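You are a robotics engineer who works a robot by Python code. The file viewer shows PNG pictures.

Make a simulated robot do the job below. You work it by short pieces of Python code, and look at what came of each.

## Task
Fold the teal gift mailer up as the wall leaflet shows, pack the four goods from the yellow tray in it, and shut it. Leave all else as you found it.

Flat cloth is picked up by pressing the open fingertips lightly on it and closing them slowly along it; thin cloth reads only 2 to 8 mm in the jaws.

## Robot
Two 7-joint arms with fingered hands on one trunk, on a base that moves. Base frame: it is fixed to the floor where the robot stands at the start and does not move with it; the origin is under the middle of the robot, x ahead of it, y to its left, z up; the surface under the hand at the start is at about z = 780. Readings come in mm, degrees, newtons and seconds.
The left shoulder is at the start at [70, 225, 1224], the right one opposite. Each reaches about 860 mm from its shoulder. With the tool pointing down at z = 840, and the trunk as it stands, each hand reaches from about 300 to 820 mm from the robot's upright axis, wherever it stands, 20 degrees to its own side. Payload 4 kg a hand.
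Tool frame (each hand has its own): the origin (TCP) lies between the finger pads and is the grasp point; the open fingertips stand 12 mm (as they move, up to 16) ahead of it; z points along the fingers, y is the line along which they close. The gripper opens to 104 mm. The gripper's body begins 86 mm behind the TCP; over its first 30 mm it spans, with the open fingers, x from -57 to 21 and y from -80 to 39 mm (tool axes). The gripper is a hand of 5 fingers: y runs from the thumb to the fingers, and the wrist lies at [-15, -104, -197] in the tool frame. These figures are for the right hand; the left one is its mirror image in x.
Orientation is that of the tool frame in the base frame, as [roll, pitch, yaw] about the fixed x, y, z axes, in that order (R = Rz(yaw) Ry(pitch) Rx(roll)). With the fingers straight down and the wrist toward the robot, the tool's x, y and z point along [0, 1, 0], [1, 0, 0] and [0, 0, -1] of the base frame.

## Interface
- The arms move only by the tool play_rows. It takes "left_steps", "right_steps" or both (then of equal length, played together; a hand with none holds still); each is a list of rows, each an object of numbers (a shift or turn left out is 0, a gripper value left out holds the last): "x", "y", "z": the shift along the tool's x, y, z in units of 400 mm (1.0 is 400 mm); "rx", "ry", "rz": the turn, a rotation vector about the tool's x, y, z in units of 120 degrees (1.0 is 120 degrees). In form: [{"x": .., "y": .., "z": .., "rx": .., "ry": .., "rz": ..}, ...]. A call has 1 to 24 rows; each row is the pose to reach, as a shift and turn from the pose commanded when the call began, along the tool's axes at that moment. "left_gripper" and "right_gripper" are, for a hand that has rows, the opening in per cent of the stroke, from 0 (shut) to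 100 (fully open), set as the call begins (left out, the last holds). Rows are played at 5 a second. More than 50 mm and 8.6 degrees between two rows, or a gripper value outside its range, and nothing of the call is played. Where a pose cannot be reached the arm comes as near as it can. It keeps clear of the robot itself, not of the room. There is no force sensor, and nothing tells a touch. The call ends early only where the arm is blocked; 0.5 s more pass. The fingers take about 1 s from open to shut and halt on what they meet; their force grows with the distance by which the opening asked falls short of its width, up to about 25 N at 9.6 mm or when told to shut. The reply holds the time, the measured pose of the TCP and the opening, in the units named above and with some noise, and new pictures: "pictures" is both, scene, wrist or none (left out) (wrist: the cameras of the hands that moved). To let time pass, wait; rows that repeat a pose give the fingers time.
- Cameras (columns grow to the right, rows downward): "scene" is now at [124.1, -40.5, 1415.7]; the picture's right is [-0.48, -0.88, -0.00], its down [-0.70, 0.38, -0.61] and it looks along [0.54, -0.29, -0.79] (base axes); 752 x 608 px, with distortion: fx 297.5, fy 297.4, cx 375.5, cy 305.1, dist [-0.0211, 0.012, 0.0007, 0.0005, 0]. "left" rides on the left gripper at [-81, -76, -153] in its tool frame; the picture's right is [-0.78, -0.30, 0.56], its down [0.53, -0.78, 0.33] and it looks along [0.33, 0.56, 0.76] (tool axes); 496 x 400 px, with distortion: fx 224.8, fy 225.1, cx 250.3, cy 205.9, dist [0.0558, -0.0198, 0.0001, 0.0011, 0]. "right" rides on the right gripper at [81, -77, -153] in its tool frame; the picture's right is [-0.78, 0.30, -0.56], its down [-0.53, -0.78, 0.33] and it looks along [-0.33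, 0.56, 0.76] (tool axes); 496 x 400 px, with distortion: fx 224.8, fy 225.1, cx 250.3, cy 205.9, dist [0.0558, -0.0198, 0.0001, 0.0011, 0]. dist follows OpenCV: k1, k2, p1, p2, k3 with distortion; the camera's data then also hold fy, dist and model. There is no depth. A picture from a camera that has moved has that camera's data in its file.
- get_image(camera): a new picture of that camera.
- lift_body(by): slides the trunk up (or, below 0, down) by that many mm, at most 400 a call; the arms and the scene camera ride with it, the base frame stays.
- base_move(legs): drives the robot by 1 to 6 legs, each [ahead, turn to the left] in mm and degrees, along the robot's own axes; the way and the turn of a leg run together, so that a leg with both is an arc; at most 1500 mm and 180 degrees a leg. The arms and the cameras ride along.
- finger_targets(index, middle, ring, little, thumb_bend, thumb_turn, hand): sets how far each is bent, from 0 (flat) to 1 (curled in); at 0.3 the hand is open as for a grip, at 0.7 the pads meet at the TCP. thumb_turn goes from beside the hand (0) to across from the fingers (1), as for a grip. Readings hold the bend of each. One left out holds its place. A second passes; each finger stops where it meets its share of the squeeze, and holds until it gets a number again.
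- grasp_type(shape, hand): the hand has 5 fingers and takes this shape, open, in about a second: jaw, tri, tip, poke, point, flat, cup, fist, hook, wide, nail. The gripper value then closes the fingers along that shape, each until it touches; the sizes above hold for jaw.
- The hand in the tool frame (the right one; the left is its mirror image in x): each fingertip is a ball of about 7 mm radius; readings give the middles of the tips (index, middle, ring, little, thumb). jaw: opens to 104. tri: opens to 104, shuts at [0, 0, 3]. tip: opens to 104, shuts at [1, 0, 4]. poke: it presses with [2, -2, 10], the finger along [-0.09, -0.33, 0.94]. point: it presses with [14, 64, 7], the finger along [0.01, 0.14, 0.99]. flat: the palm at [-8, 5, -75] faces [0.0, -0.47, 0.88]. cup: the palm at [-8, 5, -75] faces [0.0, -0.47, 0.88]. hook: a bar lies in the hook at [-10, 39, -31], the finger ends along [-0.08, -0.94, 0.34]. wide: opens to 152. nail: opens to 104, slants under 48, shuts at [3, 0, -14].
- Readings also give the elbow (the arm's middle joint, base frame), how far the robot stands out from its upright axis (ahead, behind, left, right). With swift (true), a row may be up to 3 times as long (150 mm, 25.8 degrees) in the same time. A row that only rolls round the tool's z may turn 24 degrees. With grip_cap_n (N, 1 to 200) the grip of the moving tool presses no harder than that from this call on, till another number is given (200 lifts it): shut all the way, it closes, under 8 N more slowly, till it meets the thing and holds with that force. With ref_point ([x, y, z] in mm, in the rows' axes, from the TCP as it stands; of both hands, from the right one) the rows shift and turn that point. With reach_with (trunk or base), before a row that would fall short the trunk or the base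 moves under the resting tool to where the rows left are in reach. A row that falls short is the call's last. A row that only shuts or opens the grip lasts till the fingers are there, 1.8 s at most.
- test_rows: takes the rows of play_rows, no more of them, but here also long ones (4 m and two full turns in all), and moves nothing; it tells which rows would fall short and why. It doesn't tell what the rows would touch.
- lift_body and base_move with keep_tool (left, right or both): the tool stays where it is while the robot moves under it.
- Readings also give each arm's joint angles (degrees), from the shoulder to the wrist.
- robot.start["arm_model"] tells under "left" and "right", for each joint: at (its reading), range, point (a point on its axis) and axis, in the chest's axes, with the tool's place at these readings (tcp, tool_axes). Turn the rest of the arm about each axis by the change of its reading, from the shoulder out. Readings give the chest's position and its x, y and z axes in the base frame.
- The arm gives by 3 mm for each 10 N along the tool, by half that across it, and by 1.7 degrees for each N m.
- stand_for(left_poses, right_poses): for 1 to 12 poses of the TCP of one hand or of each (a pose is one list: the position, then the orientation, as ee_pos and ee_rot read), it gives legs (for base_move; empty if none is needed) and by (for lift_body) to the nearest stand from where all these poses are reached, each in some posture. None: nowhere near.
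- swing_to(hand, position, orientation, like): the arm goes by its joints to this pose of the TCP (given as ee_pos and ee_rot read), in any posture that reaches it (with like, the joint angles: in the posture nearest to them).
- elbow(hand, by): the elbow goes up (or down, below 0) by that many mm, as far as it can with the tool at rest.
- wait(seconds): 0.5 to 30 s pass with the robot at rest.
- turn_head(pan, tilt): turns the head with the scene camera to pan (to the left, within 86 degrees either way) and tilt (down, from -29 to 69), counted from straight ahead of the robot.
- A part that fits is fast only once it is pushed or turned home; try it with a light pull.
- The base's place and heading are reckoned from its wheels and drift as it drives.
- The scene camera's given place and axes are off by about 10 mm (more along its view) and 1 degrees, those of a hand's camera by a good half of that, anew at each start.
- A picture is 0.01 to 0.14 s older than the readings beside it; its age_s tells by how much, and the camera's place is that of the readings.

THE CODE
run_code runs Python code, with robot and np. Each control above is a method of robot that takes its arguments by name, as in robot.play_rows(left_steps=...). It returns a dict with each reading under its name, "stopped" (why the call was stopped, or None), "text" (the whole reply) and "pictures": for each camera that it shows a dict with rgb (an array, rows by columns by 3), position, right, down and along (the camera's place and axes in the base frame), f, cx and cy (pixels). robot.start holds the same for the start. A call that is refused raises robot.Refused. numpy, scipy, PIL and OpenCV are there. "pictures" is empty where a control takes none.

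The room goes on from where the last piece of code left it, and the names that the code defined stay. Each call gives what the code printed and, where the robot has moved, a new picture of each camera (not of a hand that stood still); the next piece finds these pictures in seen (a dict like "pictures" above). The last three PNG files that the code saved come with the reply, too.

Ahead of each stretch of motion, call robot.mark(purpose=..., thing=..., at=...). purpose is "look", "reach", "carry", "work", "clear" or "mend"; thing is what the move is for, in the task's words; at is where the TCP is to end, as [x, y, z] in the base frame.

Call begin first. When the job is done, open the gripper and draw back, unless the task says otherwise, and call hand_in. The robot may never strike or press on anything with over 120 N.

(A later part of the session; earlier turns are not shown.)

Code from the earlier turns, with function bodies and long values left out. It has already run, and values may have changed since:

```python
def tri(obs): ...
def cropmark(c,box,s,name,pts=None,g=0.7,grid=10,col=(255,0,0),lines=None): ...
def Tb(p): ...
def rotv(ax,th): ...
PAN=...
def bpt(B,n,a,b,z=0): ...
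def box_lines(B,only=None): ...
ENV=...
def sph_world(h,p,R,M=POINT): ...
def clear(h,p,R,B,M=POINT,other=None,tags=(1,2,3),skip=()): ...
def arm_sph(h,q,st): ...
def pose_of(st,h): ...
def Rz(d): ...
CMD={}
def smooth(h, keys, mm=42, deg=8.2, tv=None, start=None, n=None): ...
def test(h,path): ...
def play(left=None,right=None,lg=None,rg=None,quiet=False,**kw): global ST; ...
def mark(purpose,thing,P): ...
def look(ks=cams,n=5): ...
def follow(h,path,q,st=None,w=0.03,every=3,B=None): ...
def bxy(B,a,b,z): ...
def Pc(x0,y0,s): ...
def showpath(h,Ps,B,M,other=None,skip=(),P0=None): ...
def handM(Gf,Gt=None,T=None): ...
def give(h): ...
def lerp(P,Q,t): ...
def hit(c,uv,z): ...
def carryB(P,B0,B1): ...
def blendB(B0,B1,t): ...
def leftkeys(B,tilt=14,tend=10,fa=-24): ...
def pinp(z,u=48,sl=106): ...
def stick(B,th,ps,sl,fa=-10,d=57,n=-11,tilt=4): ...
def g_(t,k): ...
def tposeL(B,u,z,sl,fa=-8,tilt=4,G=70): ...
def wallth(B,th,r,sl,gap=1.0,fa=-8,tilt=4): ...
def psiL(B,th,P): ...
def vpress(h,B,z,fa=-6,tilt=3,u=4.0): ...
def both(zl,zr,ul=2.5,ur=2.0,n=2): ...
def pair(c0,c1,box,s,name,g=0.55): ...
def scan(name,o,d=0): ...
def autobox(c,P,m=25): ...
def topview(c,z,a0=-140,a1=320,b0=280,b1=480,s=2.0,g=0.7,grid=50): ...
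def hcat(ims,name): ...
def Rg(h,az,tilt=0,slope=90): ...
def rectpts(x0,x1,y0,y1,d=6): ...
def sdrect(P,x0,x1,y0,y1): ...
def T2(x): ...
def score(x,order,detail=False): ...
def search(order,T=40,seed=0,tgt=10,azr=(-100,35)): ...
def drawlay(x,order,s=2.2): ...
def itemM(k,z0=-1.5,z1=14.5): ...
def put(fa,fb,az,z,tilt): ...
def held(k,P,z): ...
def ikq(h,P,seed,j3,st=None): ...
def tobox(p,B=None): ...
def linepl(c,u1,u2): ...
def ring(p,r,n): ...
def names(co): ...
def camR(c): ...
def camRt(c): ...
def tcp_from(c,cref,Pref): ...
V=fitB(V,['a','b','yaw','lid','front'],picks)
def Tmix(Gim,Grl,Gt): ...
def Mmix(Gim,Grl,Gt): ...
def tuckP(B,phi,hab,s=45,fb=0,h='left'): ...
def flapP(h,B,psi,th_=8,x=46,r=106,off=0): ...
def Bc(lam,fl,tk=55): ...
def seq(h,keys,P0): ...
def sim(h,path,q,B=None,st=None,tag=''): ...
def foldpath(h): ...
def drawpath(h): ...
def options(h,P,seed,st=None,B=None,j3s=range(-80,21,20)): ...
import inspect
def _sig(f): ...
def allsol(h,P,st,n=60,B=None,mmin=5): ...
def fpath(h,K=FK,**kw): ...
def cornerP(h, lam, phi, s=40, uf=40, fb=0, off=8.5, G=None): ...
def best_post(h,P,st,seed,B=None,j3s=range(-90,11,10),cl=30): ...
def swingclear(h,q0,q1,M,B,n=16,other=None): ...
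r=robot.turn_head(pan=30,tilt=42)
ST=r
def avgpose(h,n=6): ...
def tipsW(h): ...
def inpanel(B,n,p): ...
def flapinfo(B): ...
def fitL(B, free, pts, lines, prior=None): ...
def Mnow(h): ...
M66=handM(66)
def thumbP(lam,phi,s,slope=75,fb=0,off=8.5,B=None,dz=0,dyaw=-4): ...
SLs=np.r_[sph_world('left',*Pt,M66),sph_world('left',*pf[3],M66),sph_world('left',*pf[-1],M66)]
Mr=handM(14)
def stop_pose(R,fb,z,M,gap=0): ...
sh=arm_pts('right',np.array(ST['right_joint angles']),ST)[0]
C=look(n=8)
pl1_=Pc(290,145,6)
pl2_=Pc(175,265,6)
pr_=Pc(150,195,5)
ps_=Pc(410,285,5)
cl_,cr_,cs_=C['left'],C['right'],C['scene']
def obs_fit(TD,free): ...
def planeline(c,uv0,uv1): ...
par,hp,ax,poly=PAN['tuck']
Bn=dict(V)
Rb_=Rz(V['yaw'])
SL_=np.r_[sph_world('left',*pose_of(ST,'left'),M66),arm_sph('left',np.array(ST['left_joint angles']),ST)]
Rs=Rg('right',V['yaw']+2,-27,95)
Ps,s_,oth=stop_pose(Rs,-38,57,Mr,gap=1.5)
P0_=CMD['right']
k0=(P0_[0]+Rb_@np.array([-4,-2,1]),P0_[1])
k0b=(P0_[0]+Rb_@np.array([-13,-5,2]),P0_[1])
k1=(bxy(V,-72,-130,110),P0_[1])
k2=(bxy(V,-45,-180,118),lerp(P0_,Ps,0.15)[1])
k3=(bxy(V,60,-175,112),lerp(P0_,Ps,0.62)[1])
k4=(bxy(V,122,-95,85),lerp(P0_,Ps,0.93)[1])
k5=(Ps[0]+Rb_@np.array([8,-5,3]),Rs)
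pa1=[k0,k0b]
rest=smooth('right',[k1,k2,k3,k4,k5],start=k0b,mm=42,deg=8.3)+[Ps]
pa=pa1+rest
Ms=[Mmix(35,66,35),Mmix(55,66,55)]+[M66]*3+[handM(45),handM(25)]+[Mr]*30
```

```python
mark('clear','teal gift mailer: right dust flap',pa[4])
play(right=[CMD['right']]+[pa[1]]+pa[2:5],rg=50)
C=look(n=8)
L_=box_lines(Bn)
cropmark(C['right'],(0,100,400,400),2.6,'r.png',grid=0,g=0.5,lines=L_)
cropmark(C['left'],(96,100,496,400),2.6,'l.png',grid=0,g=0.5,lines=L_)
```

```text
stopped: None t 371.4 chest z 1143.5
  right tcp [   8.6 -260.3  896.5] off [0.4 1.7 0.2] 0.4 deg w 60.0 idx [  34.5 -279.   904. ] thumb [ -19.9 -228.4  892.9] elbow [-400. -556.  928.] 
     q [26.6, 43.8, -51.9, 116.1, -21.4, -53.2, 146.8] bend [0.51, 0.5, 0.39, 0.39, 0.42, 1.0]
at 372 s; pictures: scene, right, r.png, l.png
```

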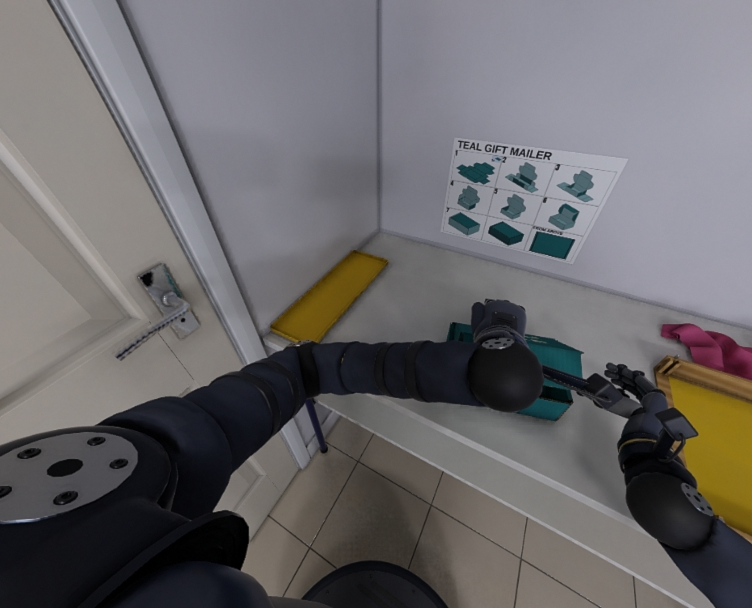

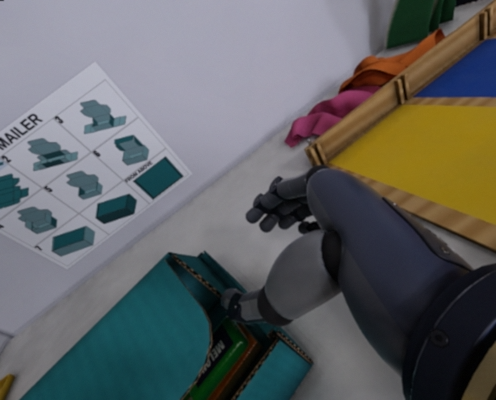

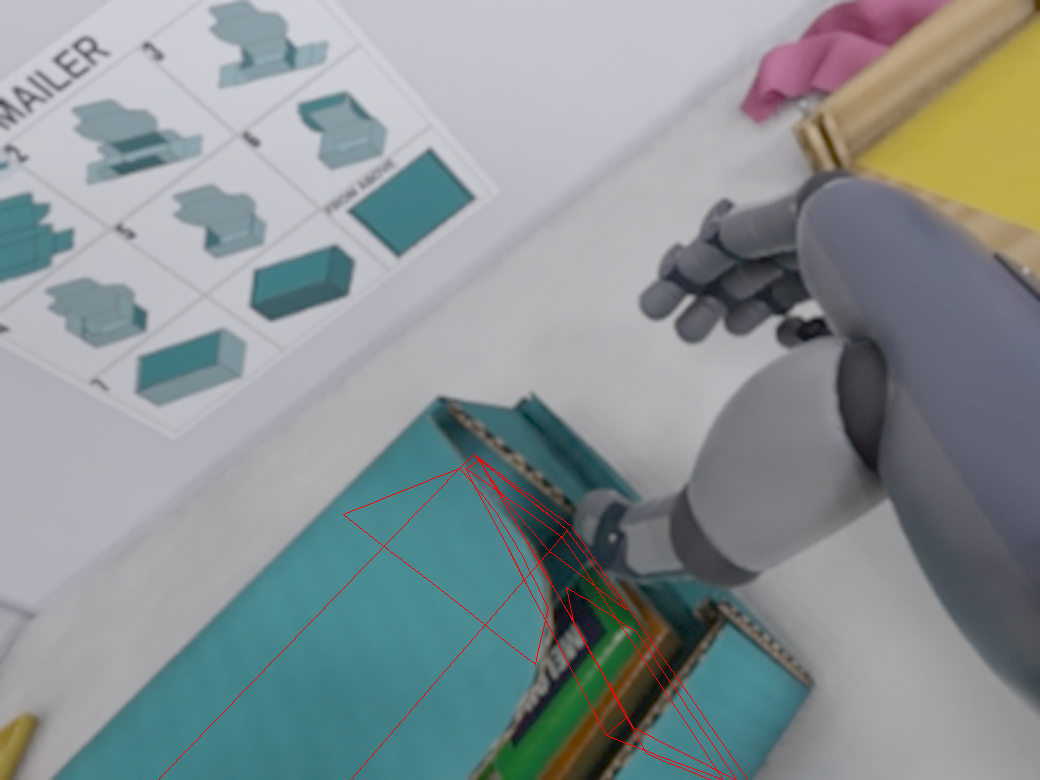

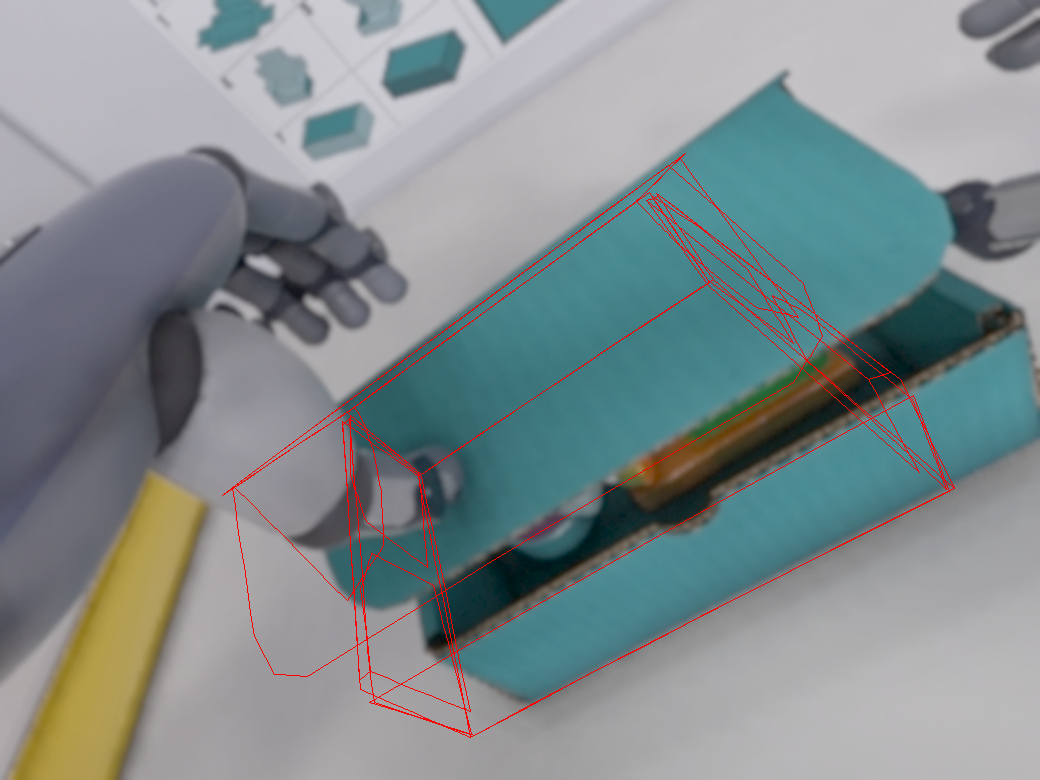

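```python
pl_=Pc(96,100,2.6); pr_=Pc(0,100,2.6); cl_,cr_,cs_=C['left'],C['right'],C['scene']; e=367.5
pts=[(cl_,'lid',(296.5,-102.5),pl_(787,73)),(cr_,'lid',(296.5,-102.5),pr_(441,400)),(cl_,'front',(-149,111),pl_(433,650)),(cl_,'front',(-74.5,111),pl_(525,698)),(cl_,'front',(-149,-111),pl_(1018,318)),
     (cr_,'front',(-149,-111),pr_(722,606)),(cr_,'front',(-74.5,-111),pr_(811,682)),(cr_,'back',(149.7,-110.5),pr_(531,396))]
lines=[(cl_,'tuck',(e,79),(e,-79),pl_(500,544)),(cl_,'tuck',(e,79),(e,-79),pl_(850,334)),(cr_,'tuck',(e,79),(e,-79),pr_(500,740)),(cl_,'lid',(296.5,102.5),(296.5,-102.5),pl_(450,325)),(cr_,'lid',(296.5,102.5),(296.5,-102.5),pr_(150,684))]
B3_=fitL(dict(V,b=-110,a=5),['a','b','yaw','lid','tuck'],pts,lines)
print('thumb in tuck',(inpanel(B3_,'tuck',tipsW('left')[4])-[296.5,0,0]).round(1))
r=robot.get_image(camera='right'); print(r['right_bend'],r['right_grip_width']); ST=dict(ST,**{k:r[k] for k in r if k.startswith(('right_','left_'))})
print('right tips box',tobox(tipsW('right'),B3_).round().tolist(),clear('right',*CMD['right'],B3_,Mnow('right'),tags=(0,1,2,3)))
L_=box_lines(B3_)
cropmark(C['right'],(140,225,340,400),5.5,'r.png',grid=0,g=0.45)
cropmark(C['left'],(96,100,496,400),2.6,'l.png',grid=0,g=0.5,lines=L_)
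cropmark(C['scene'],(430,300,660,440),5,'s.png',grid=0,g=0.55,lines=L_)
```

```text
{'a': 12.9, 'b': -110.5, 'yaw': 14.8, 'lid': 56.6, 'tuck': 56.5} res [ 0.3 -1.6  0.6  0.1  2.7 -0.1  4.3 -2.4  0.4 -1.1 -0.8  3.9 -2.5  1.1 -3.5 -0.1 -0.   1.2 -0.7  1.5 -1.6]
thumb in tuck [ 50.6  47.  -13.2]
Traceback (most recent call last):
  File "code432", line 7, in <module>
    r=robot.get_image(camera='right'); print(r['right_bend'],r['right_grip_width']); ST=dict(ST,**{k:r[k] for k in r if k.startswith(('right_','left_'))})
                                             ~^^^^^^^^^^^^^^
KeyError: 'right_bend'
at 372 s; pictures: none, as the robot has not moved
```

```python
print(list(r.keys())[:12])
print('right tips box',tobox(tipsW('right'),B3_).round().tolist(),clear('right',*CMD['right'],B3_,Mnow('right'),tags=(0,1,2,3)))
L_=box_lines(B3_)
cropmark(C['right'],(140,225,340,400),5.5,'r.png',grid=0,g=0.45)
cropmark(C['left'],(96,100,496,400),2.6,'l.png',grid=0,g=0.5,lines=L_)
cropmark(C['scene'],(430,300,660,440),5,'s.png',grid=0,g=0.55,lines=L_)
```

```text
['stopped', 'text', 'taken', 'pictures']
right tips box [[-22.0, -168.0, 126.0], [-26.0, -174.0, 109.0], [-26.0, -192.0, 96.0], [-43.0, -202.0, 86.0], [-62.0, -106.0, 115.0]] [(9.4, 'dustR', 0), (20.8, 'tuck', 1), (26.5, 'inR', 0)]
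at 372 s; pictures: r.png, l.png, s.png
```

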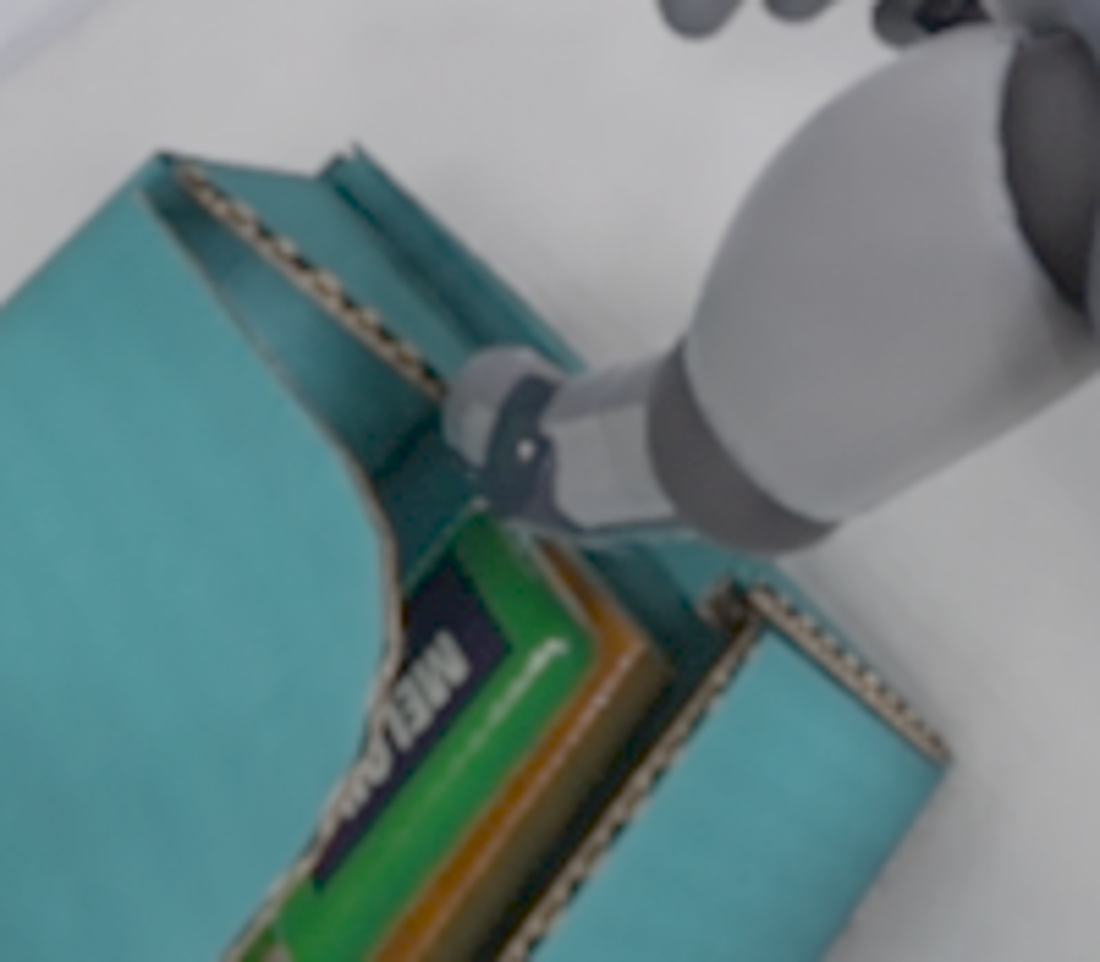

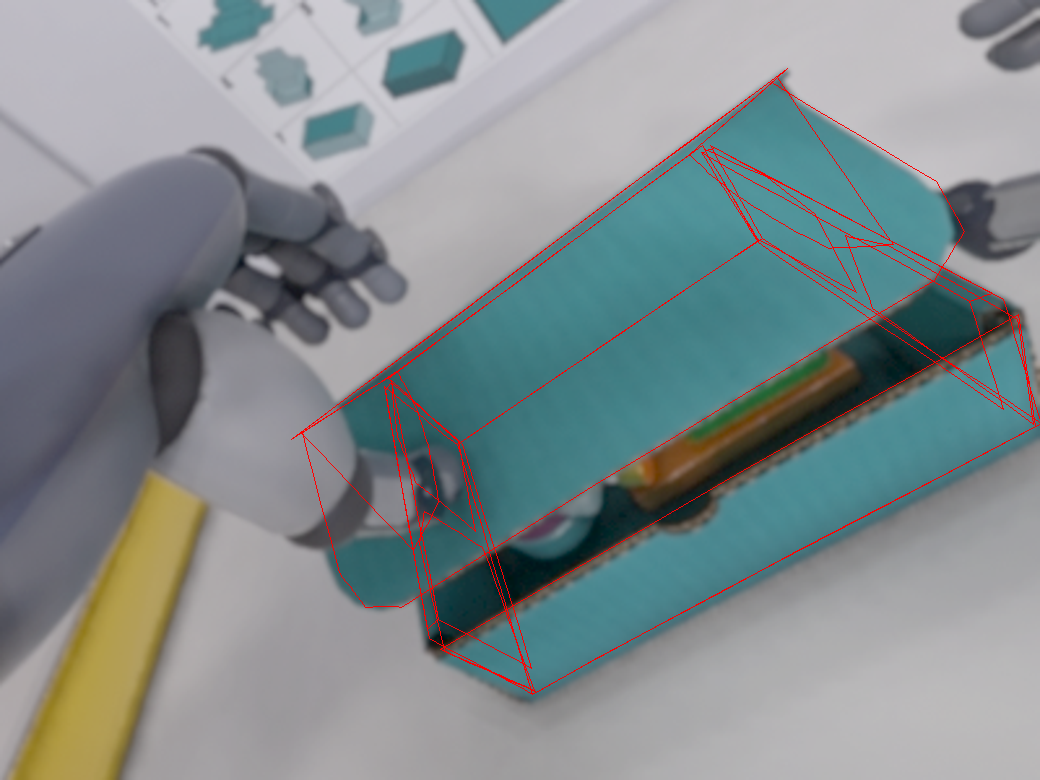

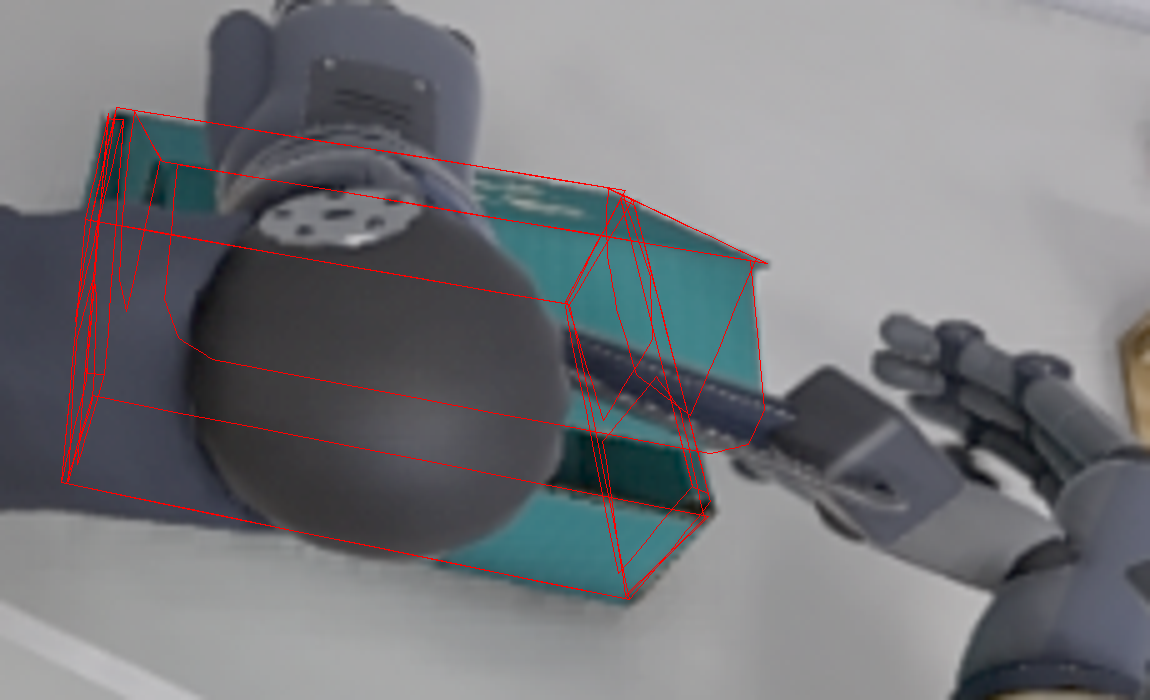

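```python
V.update(a=12.5,b=-110.3,yaw=14.7,lid=56.5,tuck=57); Bn=dict(V); Rb_=Rz(V['yaw'])
Rs=Rg('right',V['yaw']+2,-27,95); Ps,s_,oth=stop_pose(Rs,-2,57,Mr,gap=2)
print(tobox(Ps[0]).round(1),tobox(s_[:3]).round(1),s_[3:],oth,clear('right',*Ps,None,Mr,other=np.r_[SLs,SL_],skip=tuple(ENV),tags=(0,1,2,3)),np.linalg.norm(Ps[0]+Rs@np.array([-15,-104,-197])-sh))
P0_=CMD['right']; print(tobox(P0_[0]).round())
k1=(P0_[0]+Rb_@np.array([-3,-26,2]),lerp(P0_,Ps,0.05)[1])
k2=(bxy(V,10,-178,122),lerp(P0_,Ps,0.32)[1])
k3=(bxy(V,85,-150,118),lerp(P0_,Ps,0.68)[1])
k4=(bxy(V,124,-65,88),lerp(P0_,Ps,0.94)[1]); k5=(Ps[0]+Rb_@np.array([9,-5,3]),Rs)
pa=smooth('right',[k1,k2,k3,k4,k5],mm=42,deg=8.3)+[Ps]
showpath('right',pa,Bn,[M66]*5+[Mr]*30,other=SL_)
q1,_=follow('right',pa,np.array(ST['right_joint angles']),B=Bn,every=2)
print(test('right',pa))
```

```text
[107.6  -3.6  60.1] [ 91.2 -13.6  80.1] [9. 1.] 8.402999627573628 [(47.4, 'other', 3)] 606.8200537069698
[ -43. -146.  118.]
   0 [  11. -288.  898.] d 26 3.5 [(34.3, 'dustR', 0), (41.1, 'outR', 0)]
   1 [  27. -287.  899.] d 15 7.6 [(36.3, 'dustR', 0), (44.6, 'outR', 0)]
   2 [  51. -283.  900.] d 24 7.6 [(41.3, 'dustR', 0), (48.3, 'outR', 0)]
   3 [  73. -278.  900.] d 22 7.6 [(45.0, 'dustR', 0), (49.7, 'lid', 0)]
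   4 [  94. -270.  900.] d 23 7.6 [(45.1, 'dustR', 0), (46.2, 'lid', 0)]
   5 [ 114. -257.  899.] d 24 7.6 [(54.4, 'dustR', 0), (54.4, 'lid', 0)]
   6 [ 129. -240.  897.] d 23 7.6 [(47.2, 'outR', 0), (47.2, 'rimR', 0)]
   7 [ 139. -215.  892.] d 27 7.6 [(33.6, 'back', 0), (33.6, 'outR', 0)]
   8 [ 146. -180.  881.] d 38 7.1 [(25.8, 'back', 0), (25.8, 'lid', 0)]
   9 [ 149. -144.  867.] d 38 7.0 [(28.3, 'back', 0), (28.3, 'lid', 0)]
   10 [ 140. -110.  852.] d 38 3.2 [(21.8, 'back', 0), (21.8, 'lid', 0)]
   11 [127. -89. 841.] d 27 1.9 [(11.5, 'back', 1), (11.5, 'lid', 1)]
   12 [117. -86. 838.] d 11 0.0 [(2.0, 'back', 1), (2.0, 'lid', 1)]
   0 [ 25.  48. -47. 116. -15. -46. 141.] err 0.0 elbow [-412. -573.  939.] (94, 'rackF')
   2 [ 39.  50. -53. 106.   9. -35. 119.] err 0.0 elbow [-372. -580.  975.] (92, 'rackF')
   4 [ 60.  48. -71.  91.  41. -27.  91.] err 0.0 elbow [-314. -571. 1032.] (120, 'rackF')
   6 [ 76.  38. -87.  74.  80. -26.  53.] err 0.0 elbow [-257. -529. 1079.] (121, 'torso')
   8 [ 77.  23. -83.  55.  94. -38.  27.] err 0.0 elbow [-216. -452. 1074.] (95, 'lid')
   10 [ 76.   8. -80.  39.  94. -46.  16.] err 0.0 elbow [-198. -370. 1066.] (52, 'lid')
   12 [ 74.   9. -81.  45.  88. -45.  22.] err 0.0 elbow [-201. -372. 1056.] (32, 'lid')
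every row is in reach
at 372 s; pictures: scene
```

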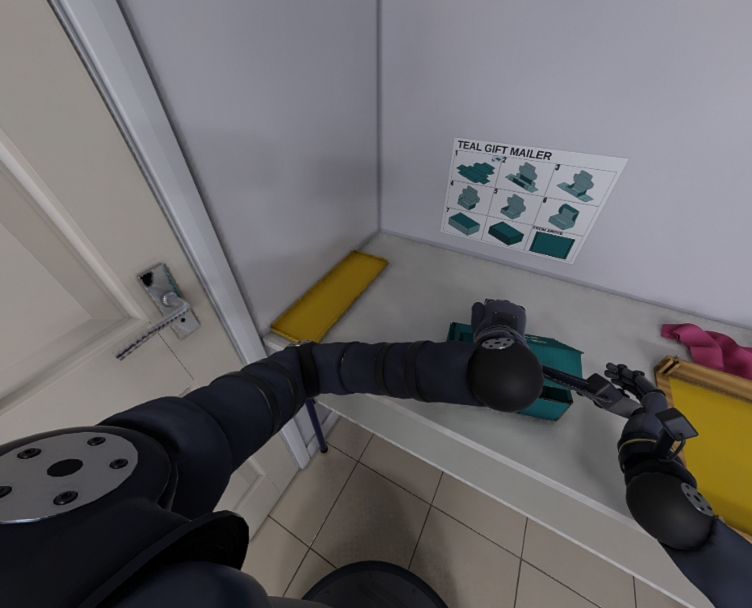

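```python
mark('reach','teal gift mailer: steady the back wall',Ps)
play(right=pa,rg=0)
C=look(n=8)
L_=box_lines(Bn)
print(clear('right',*pose_of(ST,'right'),Bn,Mnow('right'),tags=(0,1,2,3)))
cropmark(C['right'],(0,100,400,400),2.6,'r.png',grid=0,g=0.5,lines=L_)
cropmark(C['left'],(96,100,496,400),2.6,'l.png',grid=0,g=0.5,lines=L_)
```

```text
stopped: None t 374.7 chest z 1142.5
  right tcp [117.1 -85.9 838.8] off [-0.4  0.5  0.4] 0.2 deg w 0.0 idx [117.6 -76.7 837.9] thumb [114.6 -86.1 837.9] elbow [-193. -374. 1088.] 
     q [80.8, 9.0, -98.5, 45.9, 105.2, -37.9, 21.6] bend [0.71, 0.72, 0.71, 0.71, 0.72, 1.0]
[(4.7, 'back', 1), (4.7, 'lid', 1), (36.8, 'dustR', 2)]
at 375 s; pictures: scene, right, r.png, l.png
```

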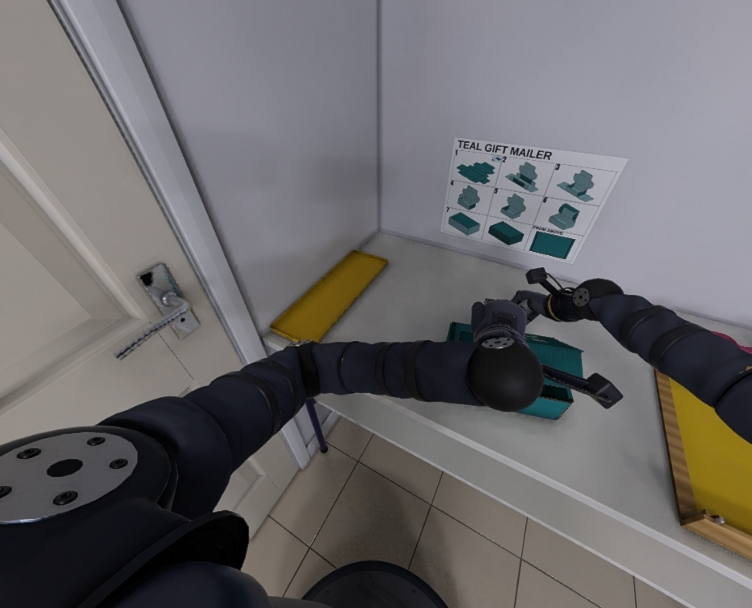

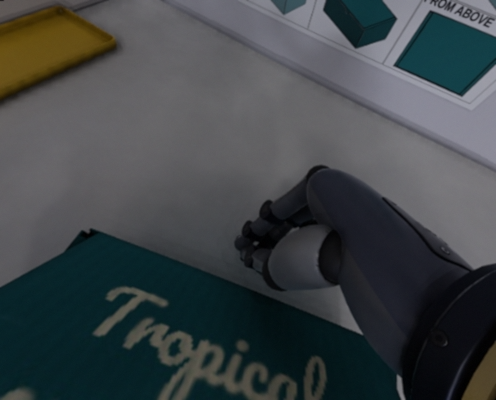

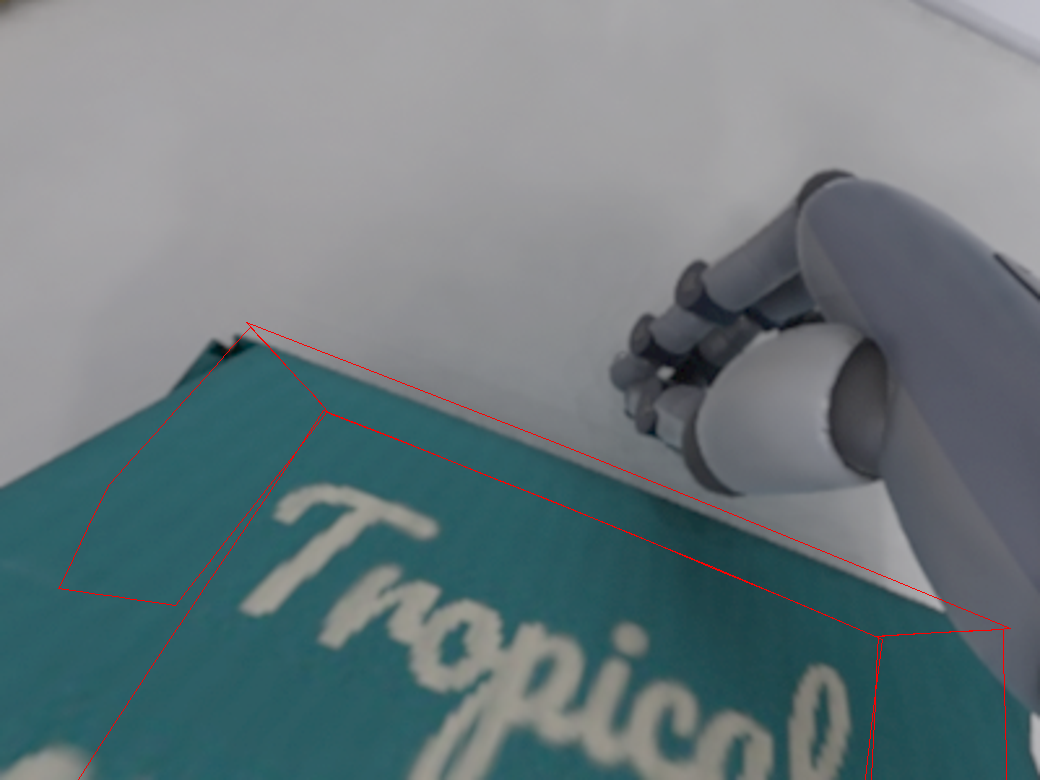

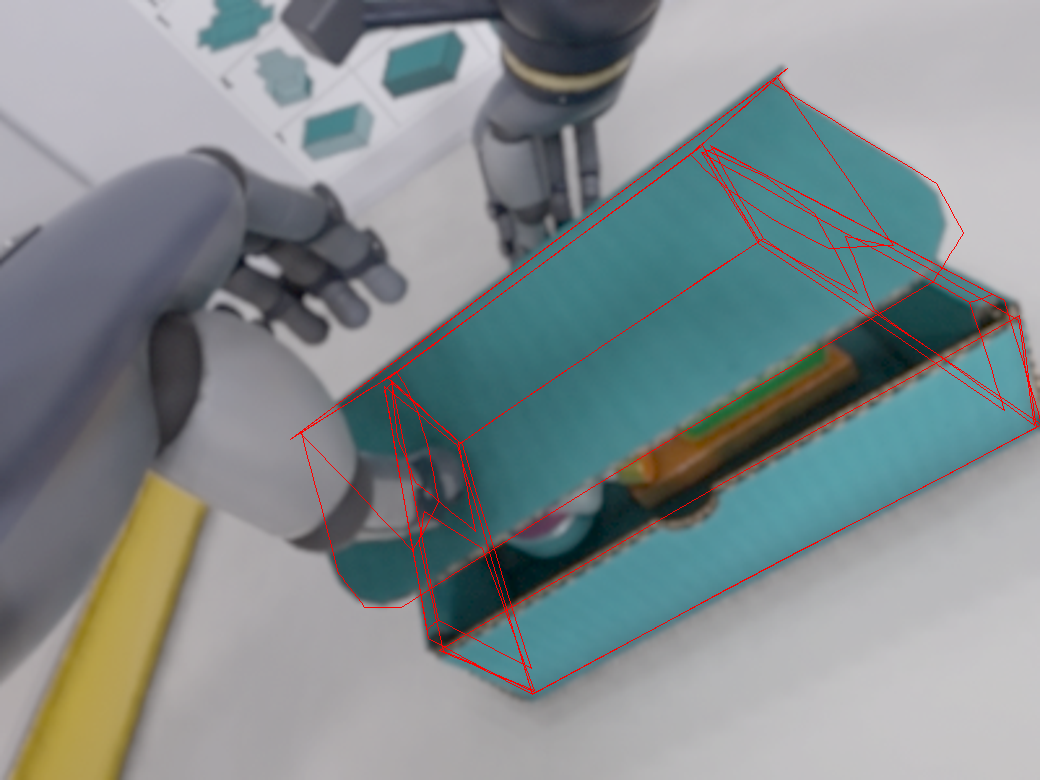

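```python
FBT=47; DY=-6.5
print('start',(thumbP(52.1,57,50.5,slope=66,fb=FBT,off=12,dyaw=DY)[0]-CMD['left'][0]).round(1))
TK=[(52.3,65,50,66,11.5),(52.6,76,48.5,66,11),(53,87,47,66,10.8),(53.7,97,45.5,66,10.4),(55,105,44.5,66,10),(56.5,110,43.5,66,10)]
pf=[thumbP(l,f,s_,slope=sl,fb=FBT,off=o_,dyaw=DY) for l,f,s_,sl,o_ in TK]
showpath('left',pf,[dict(V,lid=l+4.4,tuck=f) for l,f,_,_,_ in TK],M66,skip=('tuck',),other=np.r_[sph_world('right',*Ps,Mr),arm_sph('right',np.array(ST['right_joint angles']),ST)])
Ps2=(Ps[0]-Rb_[:,0]*8,Ps[1])
print(test('left',pf))
mark('work','teal gift mailer: fold the tuck under the lid',pf[-1])
play(left=pf,right=[Ps2])
print(give('left'),give('right'),ST['chest axes'][2])
C=look(n=8); B_=dict(V,lid=60.5,tuck=101)
L_=box_lines(B_)
cropmark(C['right'],(0,100,400,400),2.6,'r.png',grid=0,g=0.5,lines=L_)
cropmark(C['left'],(96,70,496,400),2.6,'l.png',grid=0,g=0.5,lines=L_)
cropmark(C['scene'],(430,300,660,440),5,'s.png',grid=0,g=0.55,lines=L_)
```

```text
start [-2.1  1.5 -2.2]
   0 [-54. -83. 947.] d 10 0.6 [(7.3, 'lid', 0), (31.5, 'dustL', 0)]
   1 [-50. -82. 937.] d 11 0.0 [(3.2, 'lid', 0), (24.8, 'dustL', 0)]
   2 [-44. -80. 929.] d 10 0.0 [(1.0, 'lid', 0), (22.0, 'dustL', 0)]
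   3 [-38. -79. 922.] d 9 0.0 [(0.6, 'lid', 0), (21.7, 'dustL', 0)]
   4 [-34. -78. 916.] d 8 0.0 [(0.7, 'lid', 0), (22.0, 'dustL', 0)]
   5 [-31. -77. 911.] d 5 0.0 [(1.0, 'lid', 0), (22.4, 'dustL', 0)]
every row is in reach
stopped: None t 376.4 chest z 1142.5
  left tcp [-33.4 -75.7 910.8] off [-2.3  1.2 -0.2] 0.3 deg w 56.1 idx [ -1.3 -77.5 919.7] thumb [-64.6 -80.3 892.6] elbow [-271.  196.  932.] 
     q [46.9, 17.9, -62.9, 115.9, -7.5, -101.0, 68.0] bend [0.5, 0.5, 0.5, 0.5, 0.46, 1.0]
  right tcp [109.8 -87.1 839.3] off [0.  1.3 0.9] 0.2 deg w 0.0 idx [110.7 -77.9 838.9] thumb [109.5 -87.8 837.9] elbow [-192. -381. 1091.] 
     q [81.4, 10.9, -99.5, 49.7, 103.8, -37.0, 24.4] bend [0.7, 0.71, 0.71, 0.71, 0.75, 1.0]
17.04232040354085 10.69751784234896 [-0.0004, 0.0001, 1.0]
at 376 s; pictures: scene, right, left, r.png, l.png, s.png
```

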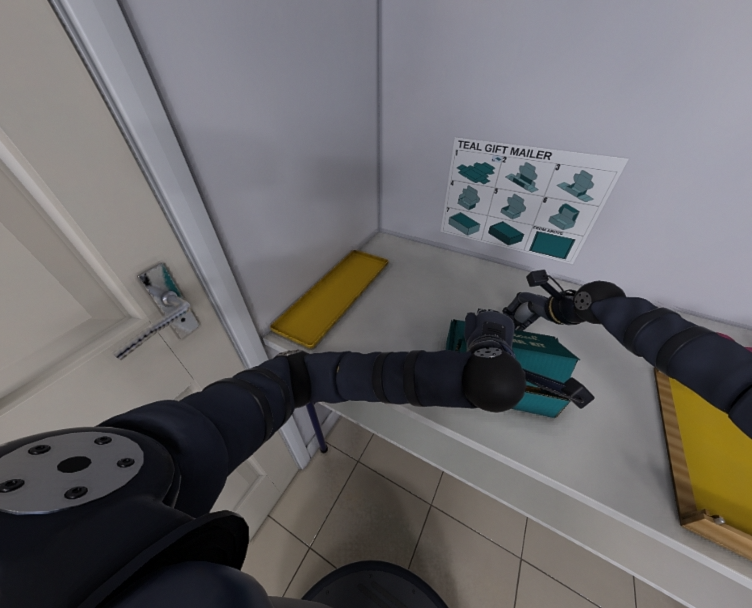

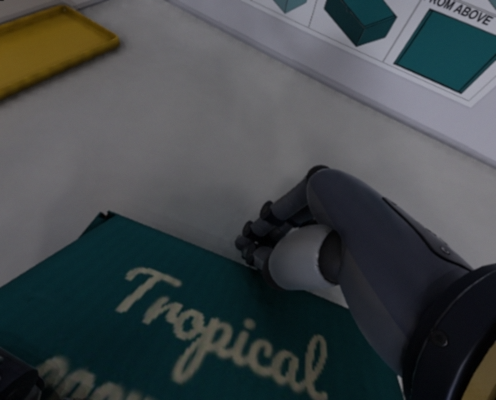

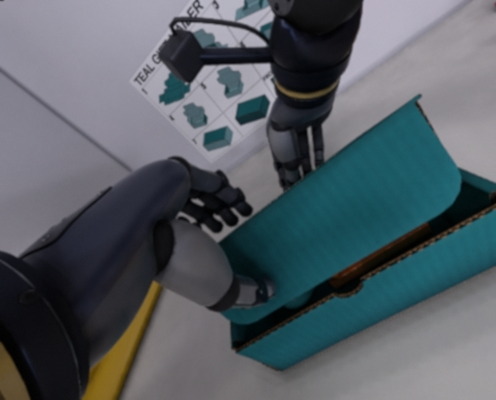

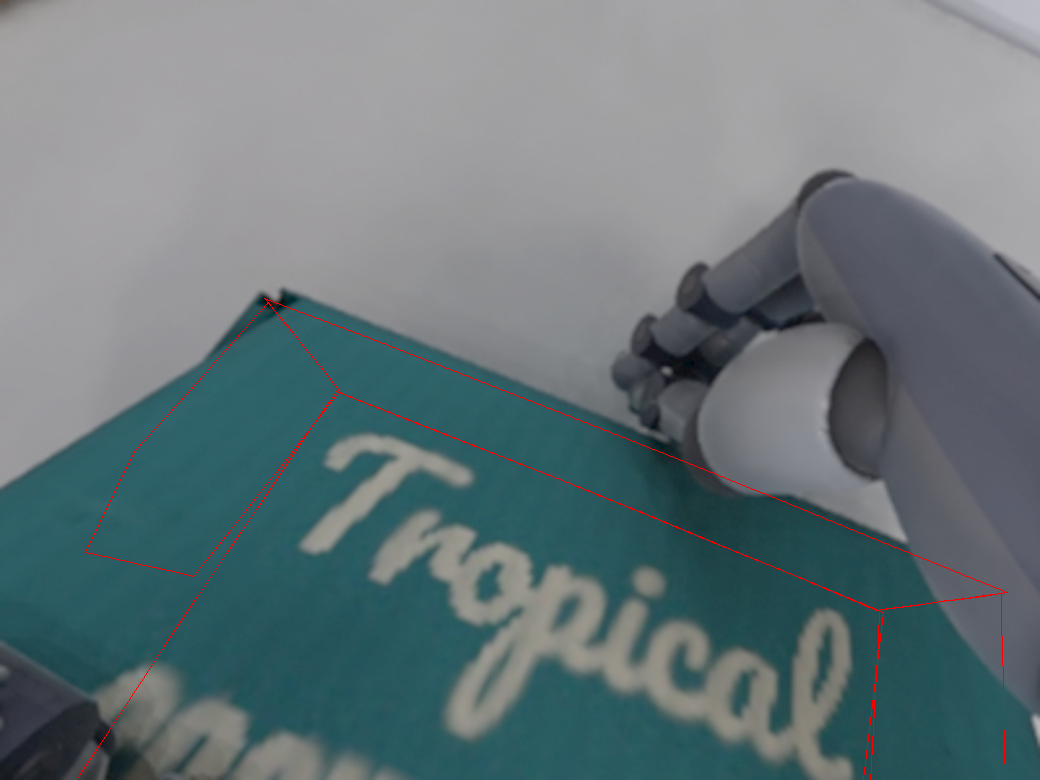

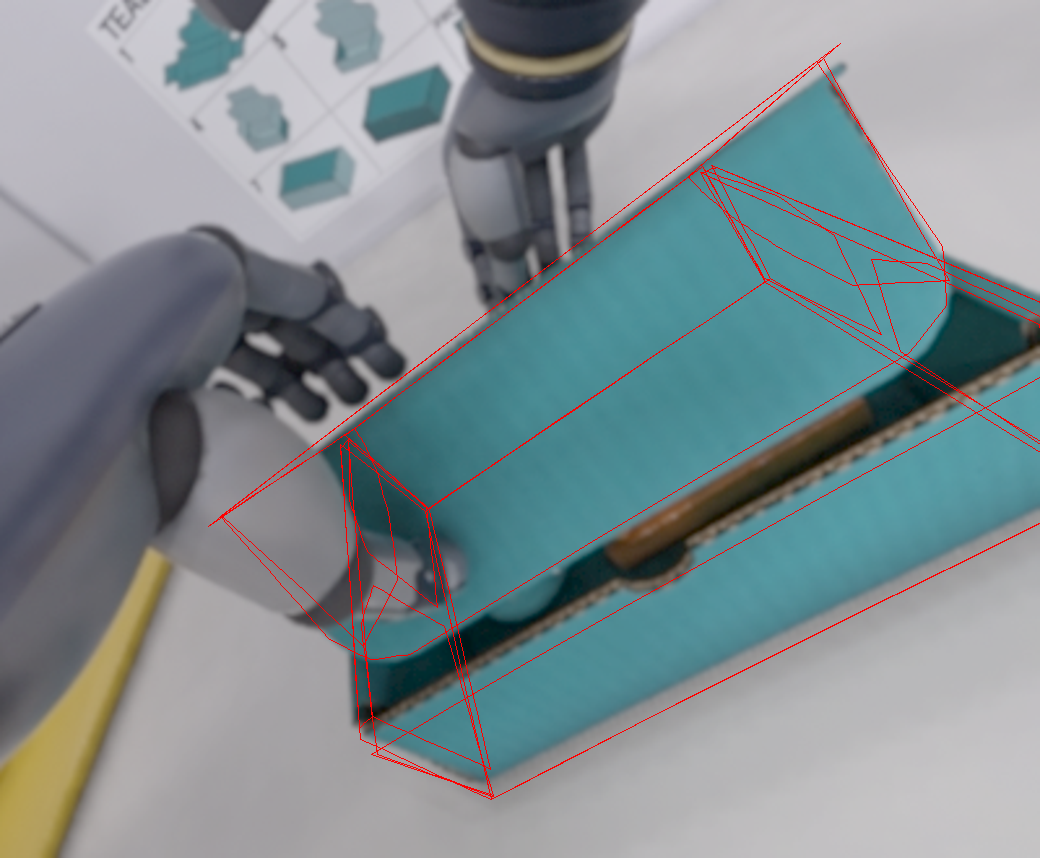

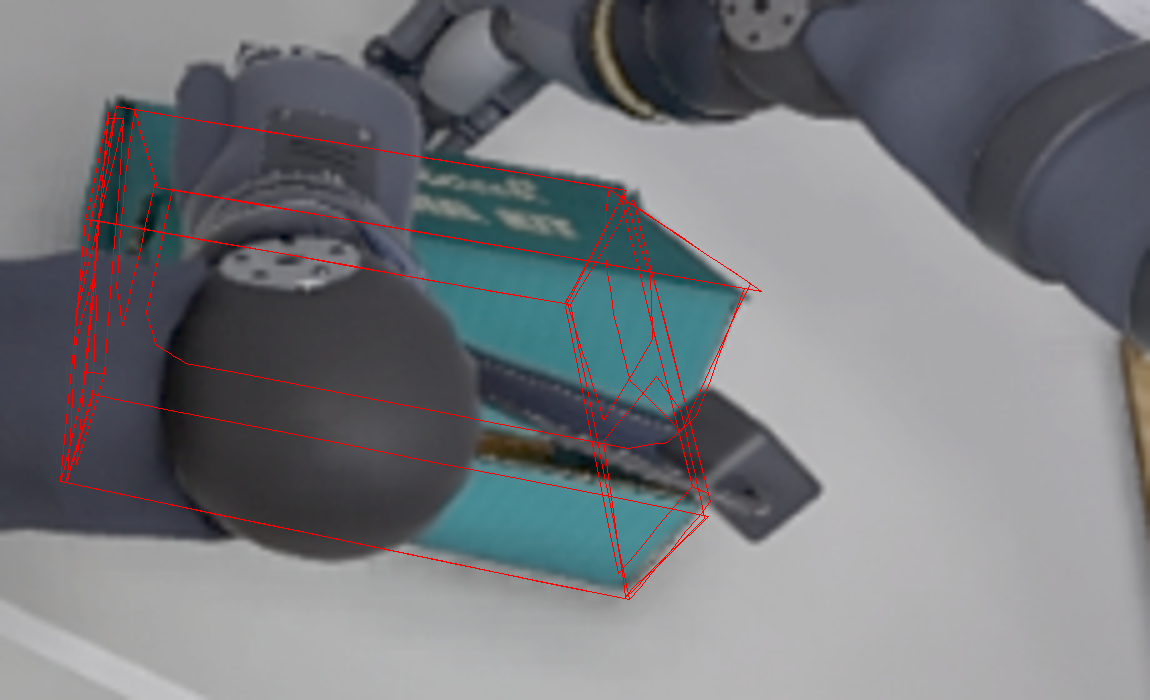

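```python
pl_=Pc(96,70,2.6); pr_=Pc(0,100,2.6); ps_=Pc(430,300,5); cl_,cr_,cs_=C['left'],C['right'],C['scene']; e=367.5
pts=[(cl_,'lid',(296.5,-102.5),pl_(845,65)),(cl_,'front',(-149,111),pl_(366,730)),(cl_,'front',(-74.5,111),pl_(482,782)),
     (cr_,'back',(149.7,110.5),pr_(283,291)),(cs_,'back',(149.7,110.5),ps_(116,98)),(cs_,'back',(149.7,-110.5),ps_(628,184)),(cs_,'lid',(296.5,-102.5),ps_(751,297)),(cs_,'front',(-74.5,-111),ps_(626,590))]
lines=[(cl_,'tuck',(e,79),(e,-79),pl_(580,560)),(cl_,'tuck',(e,79),(e,-79),pl_(850,403)),(cl_,'lid',(296.5,102.5),(296.5,-102.5),pl_(450,357)),
       (cl_,'front',(-149,111),(-149,-111),pl_(500,652)),(cl_,'front',(-149,111),(-149,-111),pl_(950,397)),(cl_,'front',(-74.5,111),(-74.5,-111),pl_(900,572)),
       (cr_,'lid',(149.7,102.5),(149.7,-102.5),pr_(500,374)),(cr_,'lid',(149.7,102.5),(149.7,-102.5),pr_(850,519)),(cr_,'lid',(149.7,102.5),(296.5,102.5),pr_(50,458)),(cs_,'front',(-149,111),(-149,-111),ps_(600,478))]
def edgeinfo(B):
    E=tobox(bpt(B,'tuck',367.5,0),B); Fw_=tobox(bpt(B,'front',-149,0),B); K=tobox(bpt(B,'lid',296.5,0),B)
    print('   E',E.round(1),'front top',Fw_.round(1),'K',K.round(1),'thumb in tuck',(inpanel(B,'tuck',tipsW('left')[4])-[296.5,0,0]).round(1),'fingers in lid',(inpanel(B,'lid',tipsW('left')[:3])-[149.7,0,0]).round(1).tolist())
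B4_=fitL(dict(V,a=18,lid=61,tuck=98),['a','b','yaw','lid','tuck'],pts,lines); edgeinfo(B4_)
B5_=fitL(dict(V,a=18,lid=61,tuck=98),['a','b','yaw','lid','tuck','back','front','pitch','dz'],pts,lines,prior=dict(back=3,front=3,pitch=3,dz=5)); edgeinfo(B5_)
cropmark(C['left'],(196,80,496,390),3.3,'l.png',grid=0,g=0.5,lines=box_lines(B5_))
```

```text
{'a': 17.6, 'b': -109.5, 'yaw': 14.2, 'lid': 63.1, 'tuck': 97.8} res [ 0.4 -0.2  1.5  1.5  3.5 -0.9 -0.3 -3.2  0.8  0.1 -0.2 -0.   0.6  0.5 -0.8 -0.2  0.  -0.  -0.6 -1.8 -3.2 -0.6  2.   3.1 -1.9 -1.3]
   E [-73.5   0.   86.9] front top [-79.7   0.   75.1] K [-45.2  -0.  152. ] thumb in tuck [ 45.5  48.5 -10. ] fingers in lid [[111.6, 35.7, -8.9], [110.3, 52.8, -10.3], [111.0, 68.6, -14.6]]
{'a': 16.5, 'b': -109.6, 'yaw': 14.2, 'lid': 62.0, 'tuck': 98.5, 'back': 87.6, 'front': 84.9, 'pitch': -2.0, 'dz': 3.0} res [-0.2 -0.1 -1.   0.2  2.  -0.5 -0.2 -0.7  0.6  1.1 -0.5  1.   0.5  0.4 -0.2 -0.4  0.  -0.  -0.3  0.6 -0.3 -0.3 -0.3  0.5 -0.4 -0.3]
   E [-72.5   0.   87.3] front top [-78.5  -0.   78.2] K [-43.8   0.  152.2] thumb in tuck [45.9 48.3 -9.9] fingers in lid [[112.0, 35.5, -9.3], [110.7, 52.6, -10.6], [111.4, 68.4, -14.9]]
at 376 s; pictures: l.png
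```

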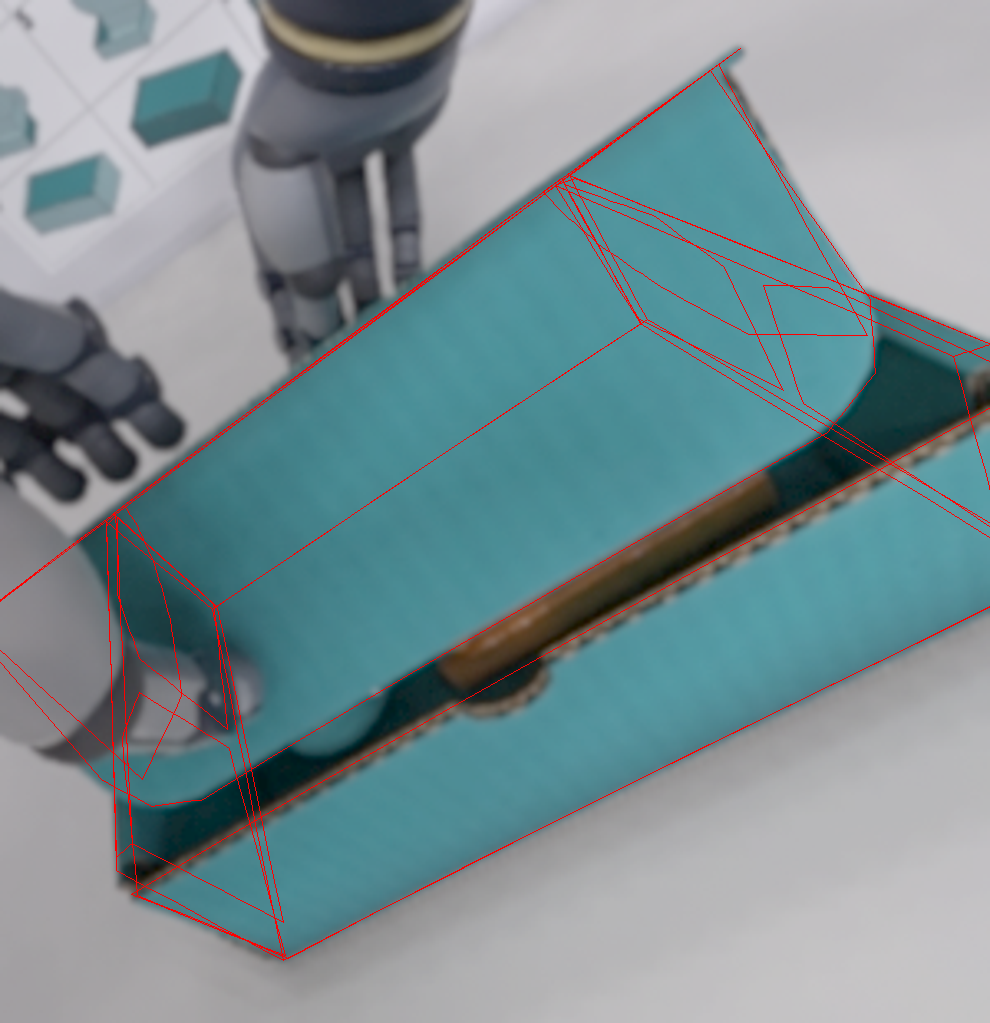

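```python
V.update(a=17.4,b=-109.5,yaw=14.2,lid=63.1,tuck=98); Rb_=Rz(V['yaw'])
def about_hinge(P,deg,B=None,rot=1.0):
    B=V if B is None else B; Hh=bpt(B,'lid',149.7,0); Rr=rotv(-Rz(B['yaw'])[:,1],np.radians(deg))
    return (Hh+Rr@(P[0]-Hh),rotv(-Rz(B['yaw'])[:,1],np.radians(deg*rot))@P[1])
P0_=CMD['left']; P1_=(P0_[0]+Rb_@np.array([3,0,-0.5]),P0_[1])
pin=[about_hinge(P1_,d) for d in (0.8,3.2,5.8,8.3)]
off_=pose_of(ST,'left')[0]-CMD['left'][0]
for d,p in zip((0.8,3.2,5.8,8.3),pin): print(tobox(p[0]).round(1),clear('left',p[0]+off_,p[1],dict(V,lid=63.1+d,tuck=100),Mnow('left'),tags=(0,1,2,3),skip=('tuck',)))
mark('work','teal gift mailer: tuck into the front wall',pin[-1])
play(left=pin)
print(give('left'),give('right'),ST['chest axes'][2])
C=look(n=8); B_=dict(V,lid=71.4,tuck=100); edgeinfo(B_)
L_=box_lines(B_)
cropmark(C['left'],(196,60,496,390),3.3,'l.png',grid=0,g=0.5)
cropmark(C['scene'],(430,300,660,440),5,'s.png',grid=0,g=0.55,lines=L_)
```

```text
[-36.8  43.5 130.6] [(2.5, 'lid', 0), (22.7, 'dustL', 0), (29.5, 'front', 0)]
[-38.9  43.5 125.7] [(2.6, 'lid', 0), (22.8, 'dustL', 0), (23.1, 'front', 0)]
[-41.1  43.5 120.2] [(2.7, 'lid', 0), (16.2, 'front', 0), (22.9, 'dustL', 0)]
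[-42.9  43.5 114.9] [(2.7, 'lid', 0), (9.7, 'front', 0), (22.9, 'dustL', 0)]
stopped: None t 377.7 chest z 1143.9
  left tcp [-37.6 -76.3 893.4] off [-2.7  1.6  0.2] 0.3 deg w 51.1 idx [ -7.1 -78.4 906.7] thumb [-63.8 -79.9 873.3] elbow [-282.  204.  924.] 
     q [44.5, 19.8, -70.1, 115.9, -19.2, -97.6, 73.1] bend [0.5, 0.5, 0.5, 0.5, 0.5, 1.0]
19.223084322450756 11.552765394644682 [-0.0004, 0.0001, 1.0]
   E [-70.8   0.   64. ] front top [-79.7   0.   75.1] K [-54.9   0.  133.1] thumb in tuck [40.9 48.6 -7.6] fingers in lid [[109.3, 36.1, -10.7], [107.9, 53.2, -12.1], [108.6, 69.0, -16.3]]
at 378 s; pictures: scene, left, l.png, s.png
```

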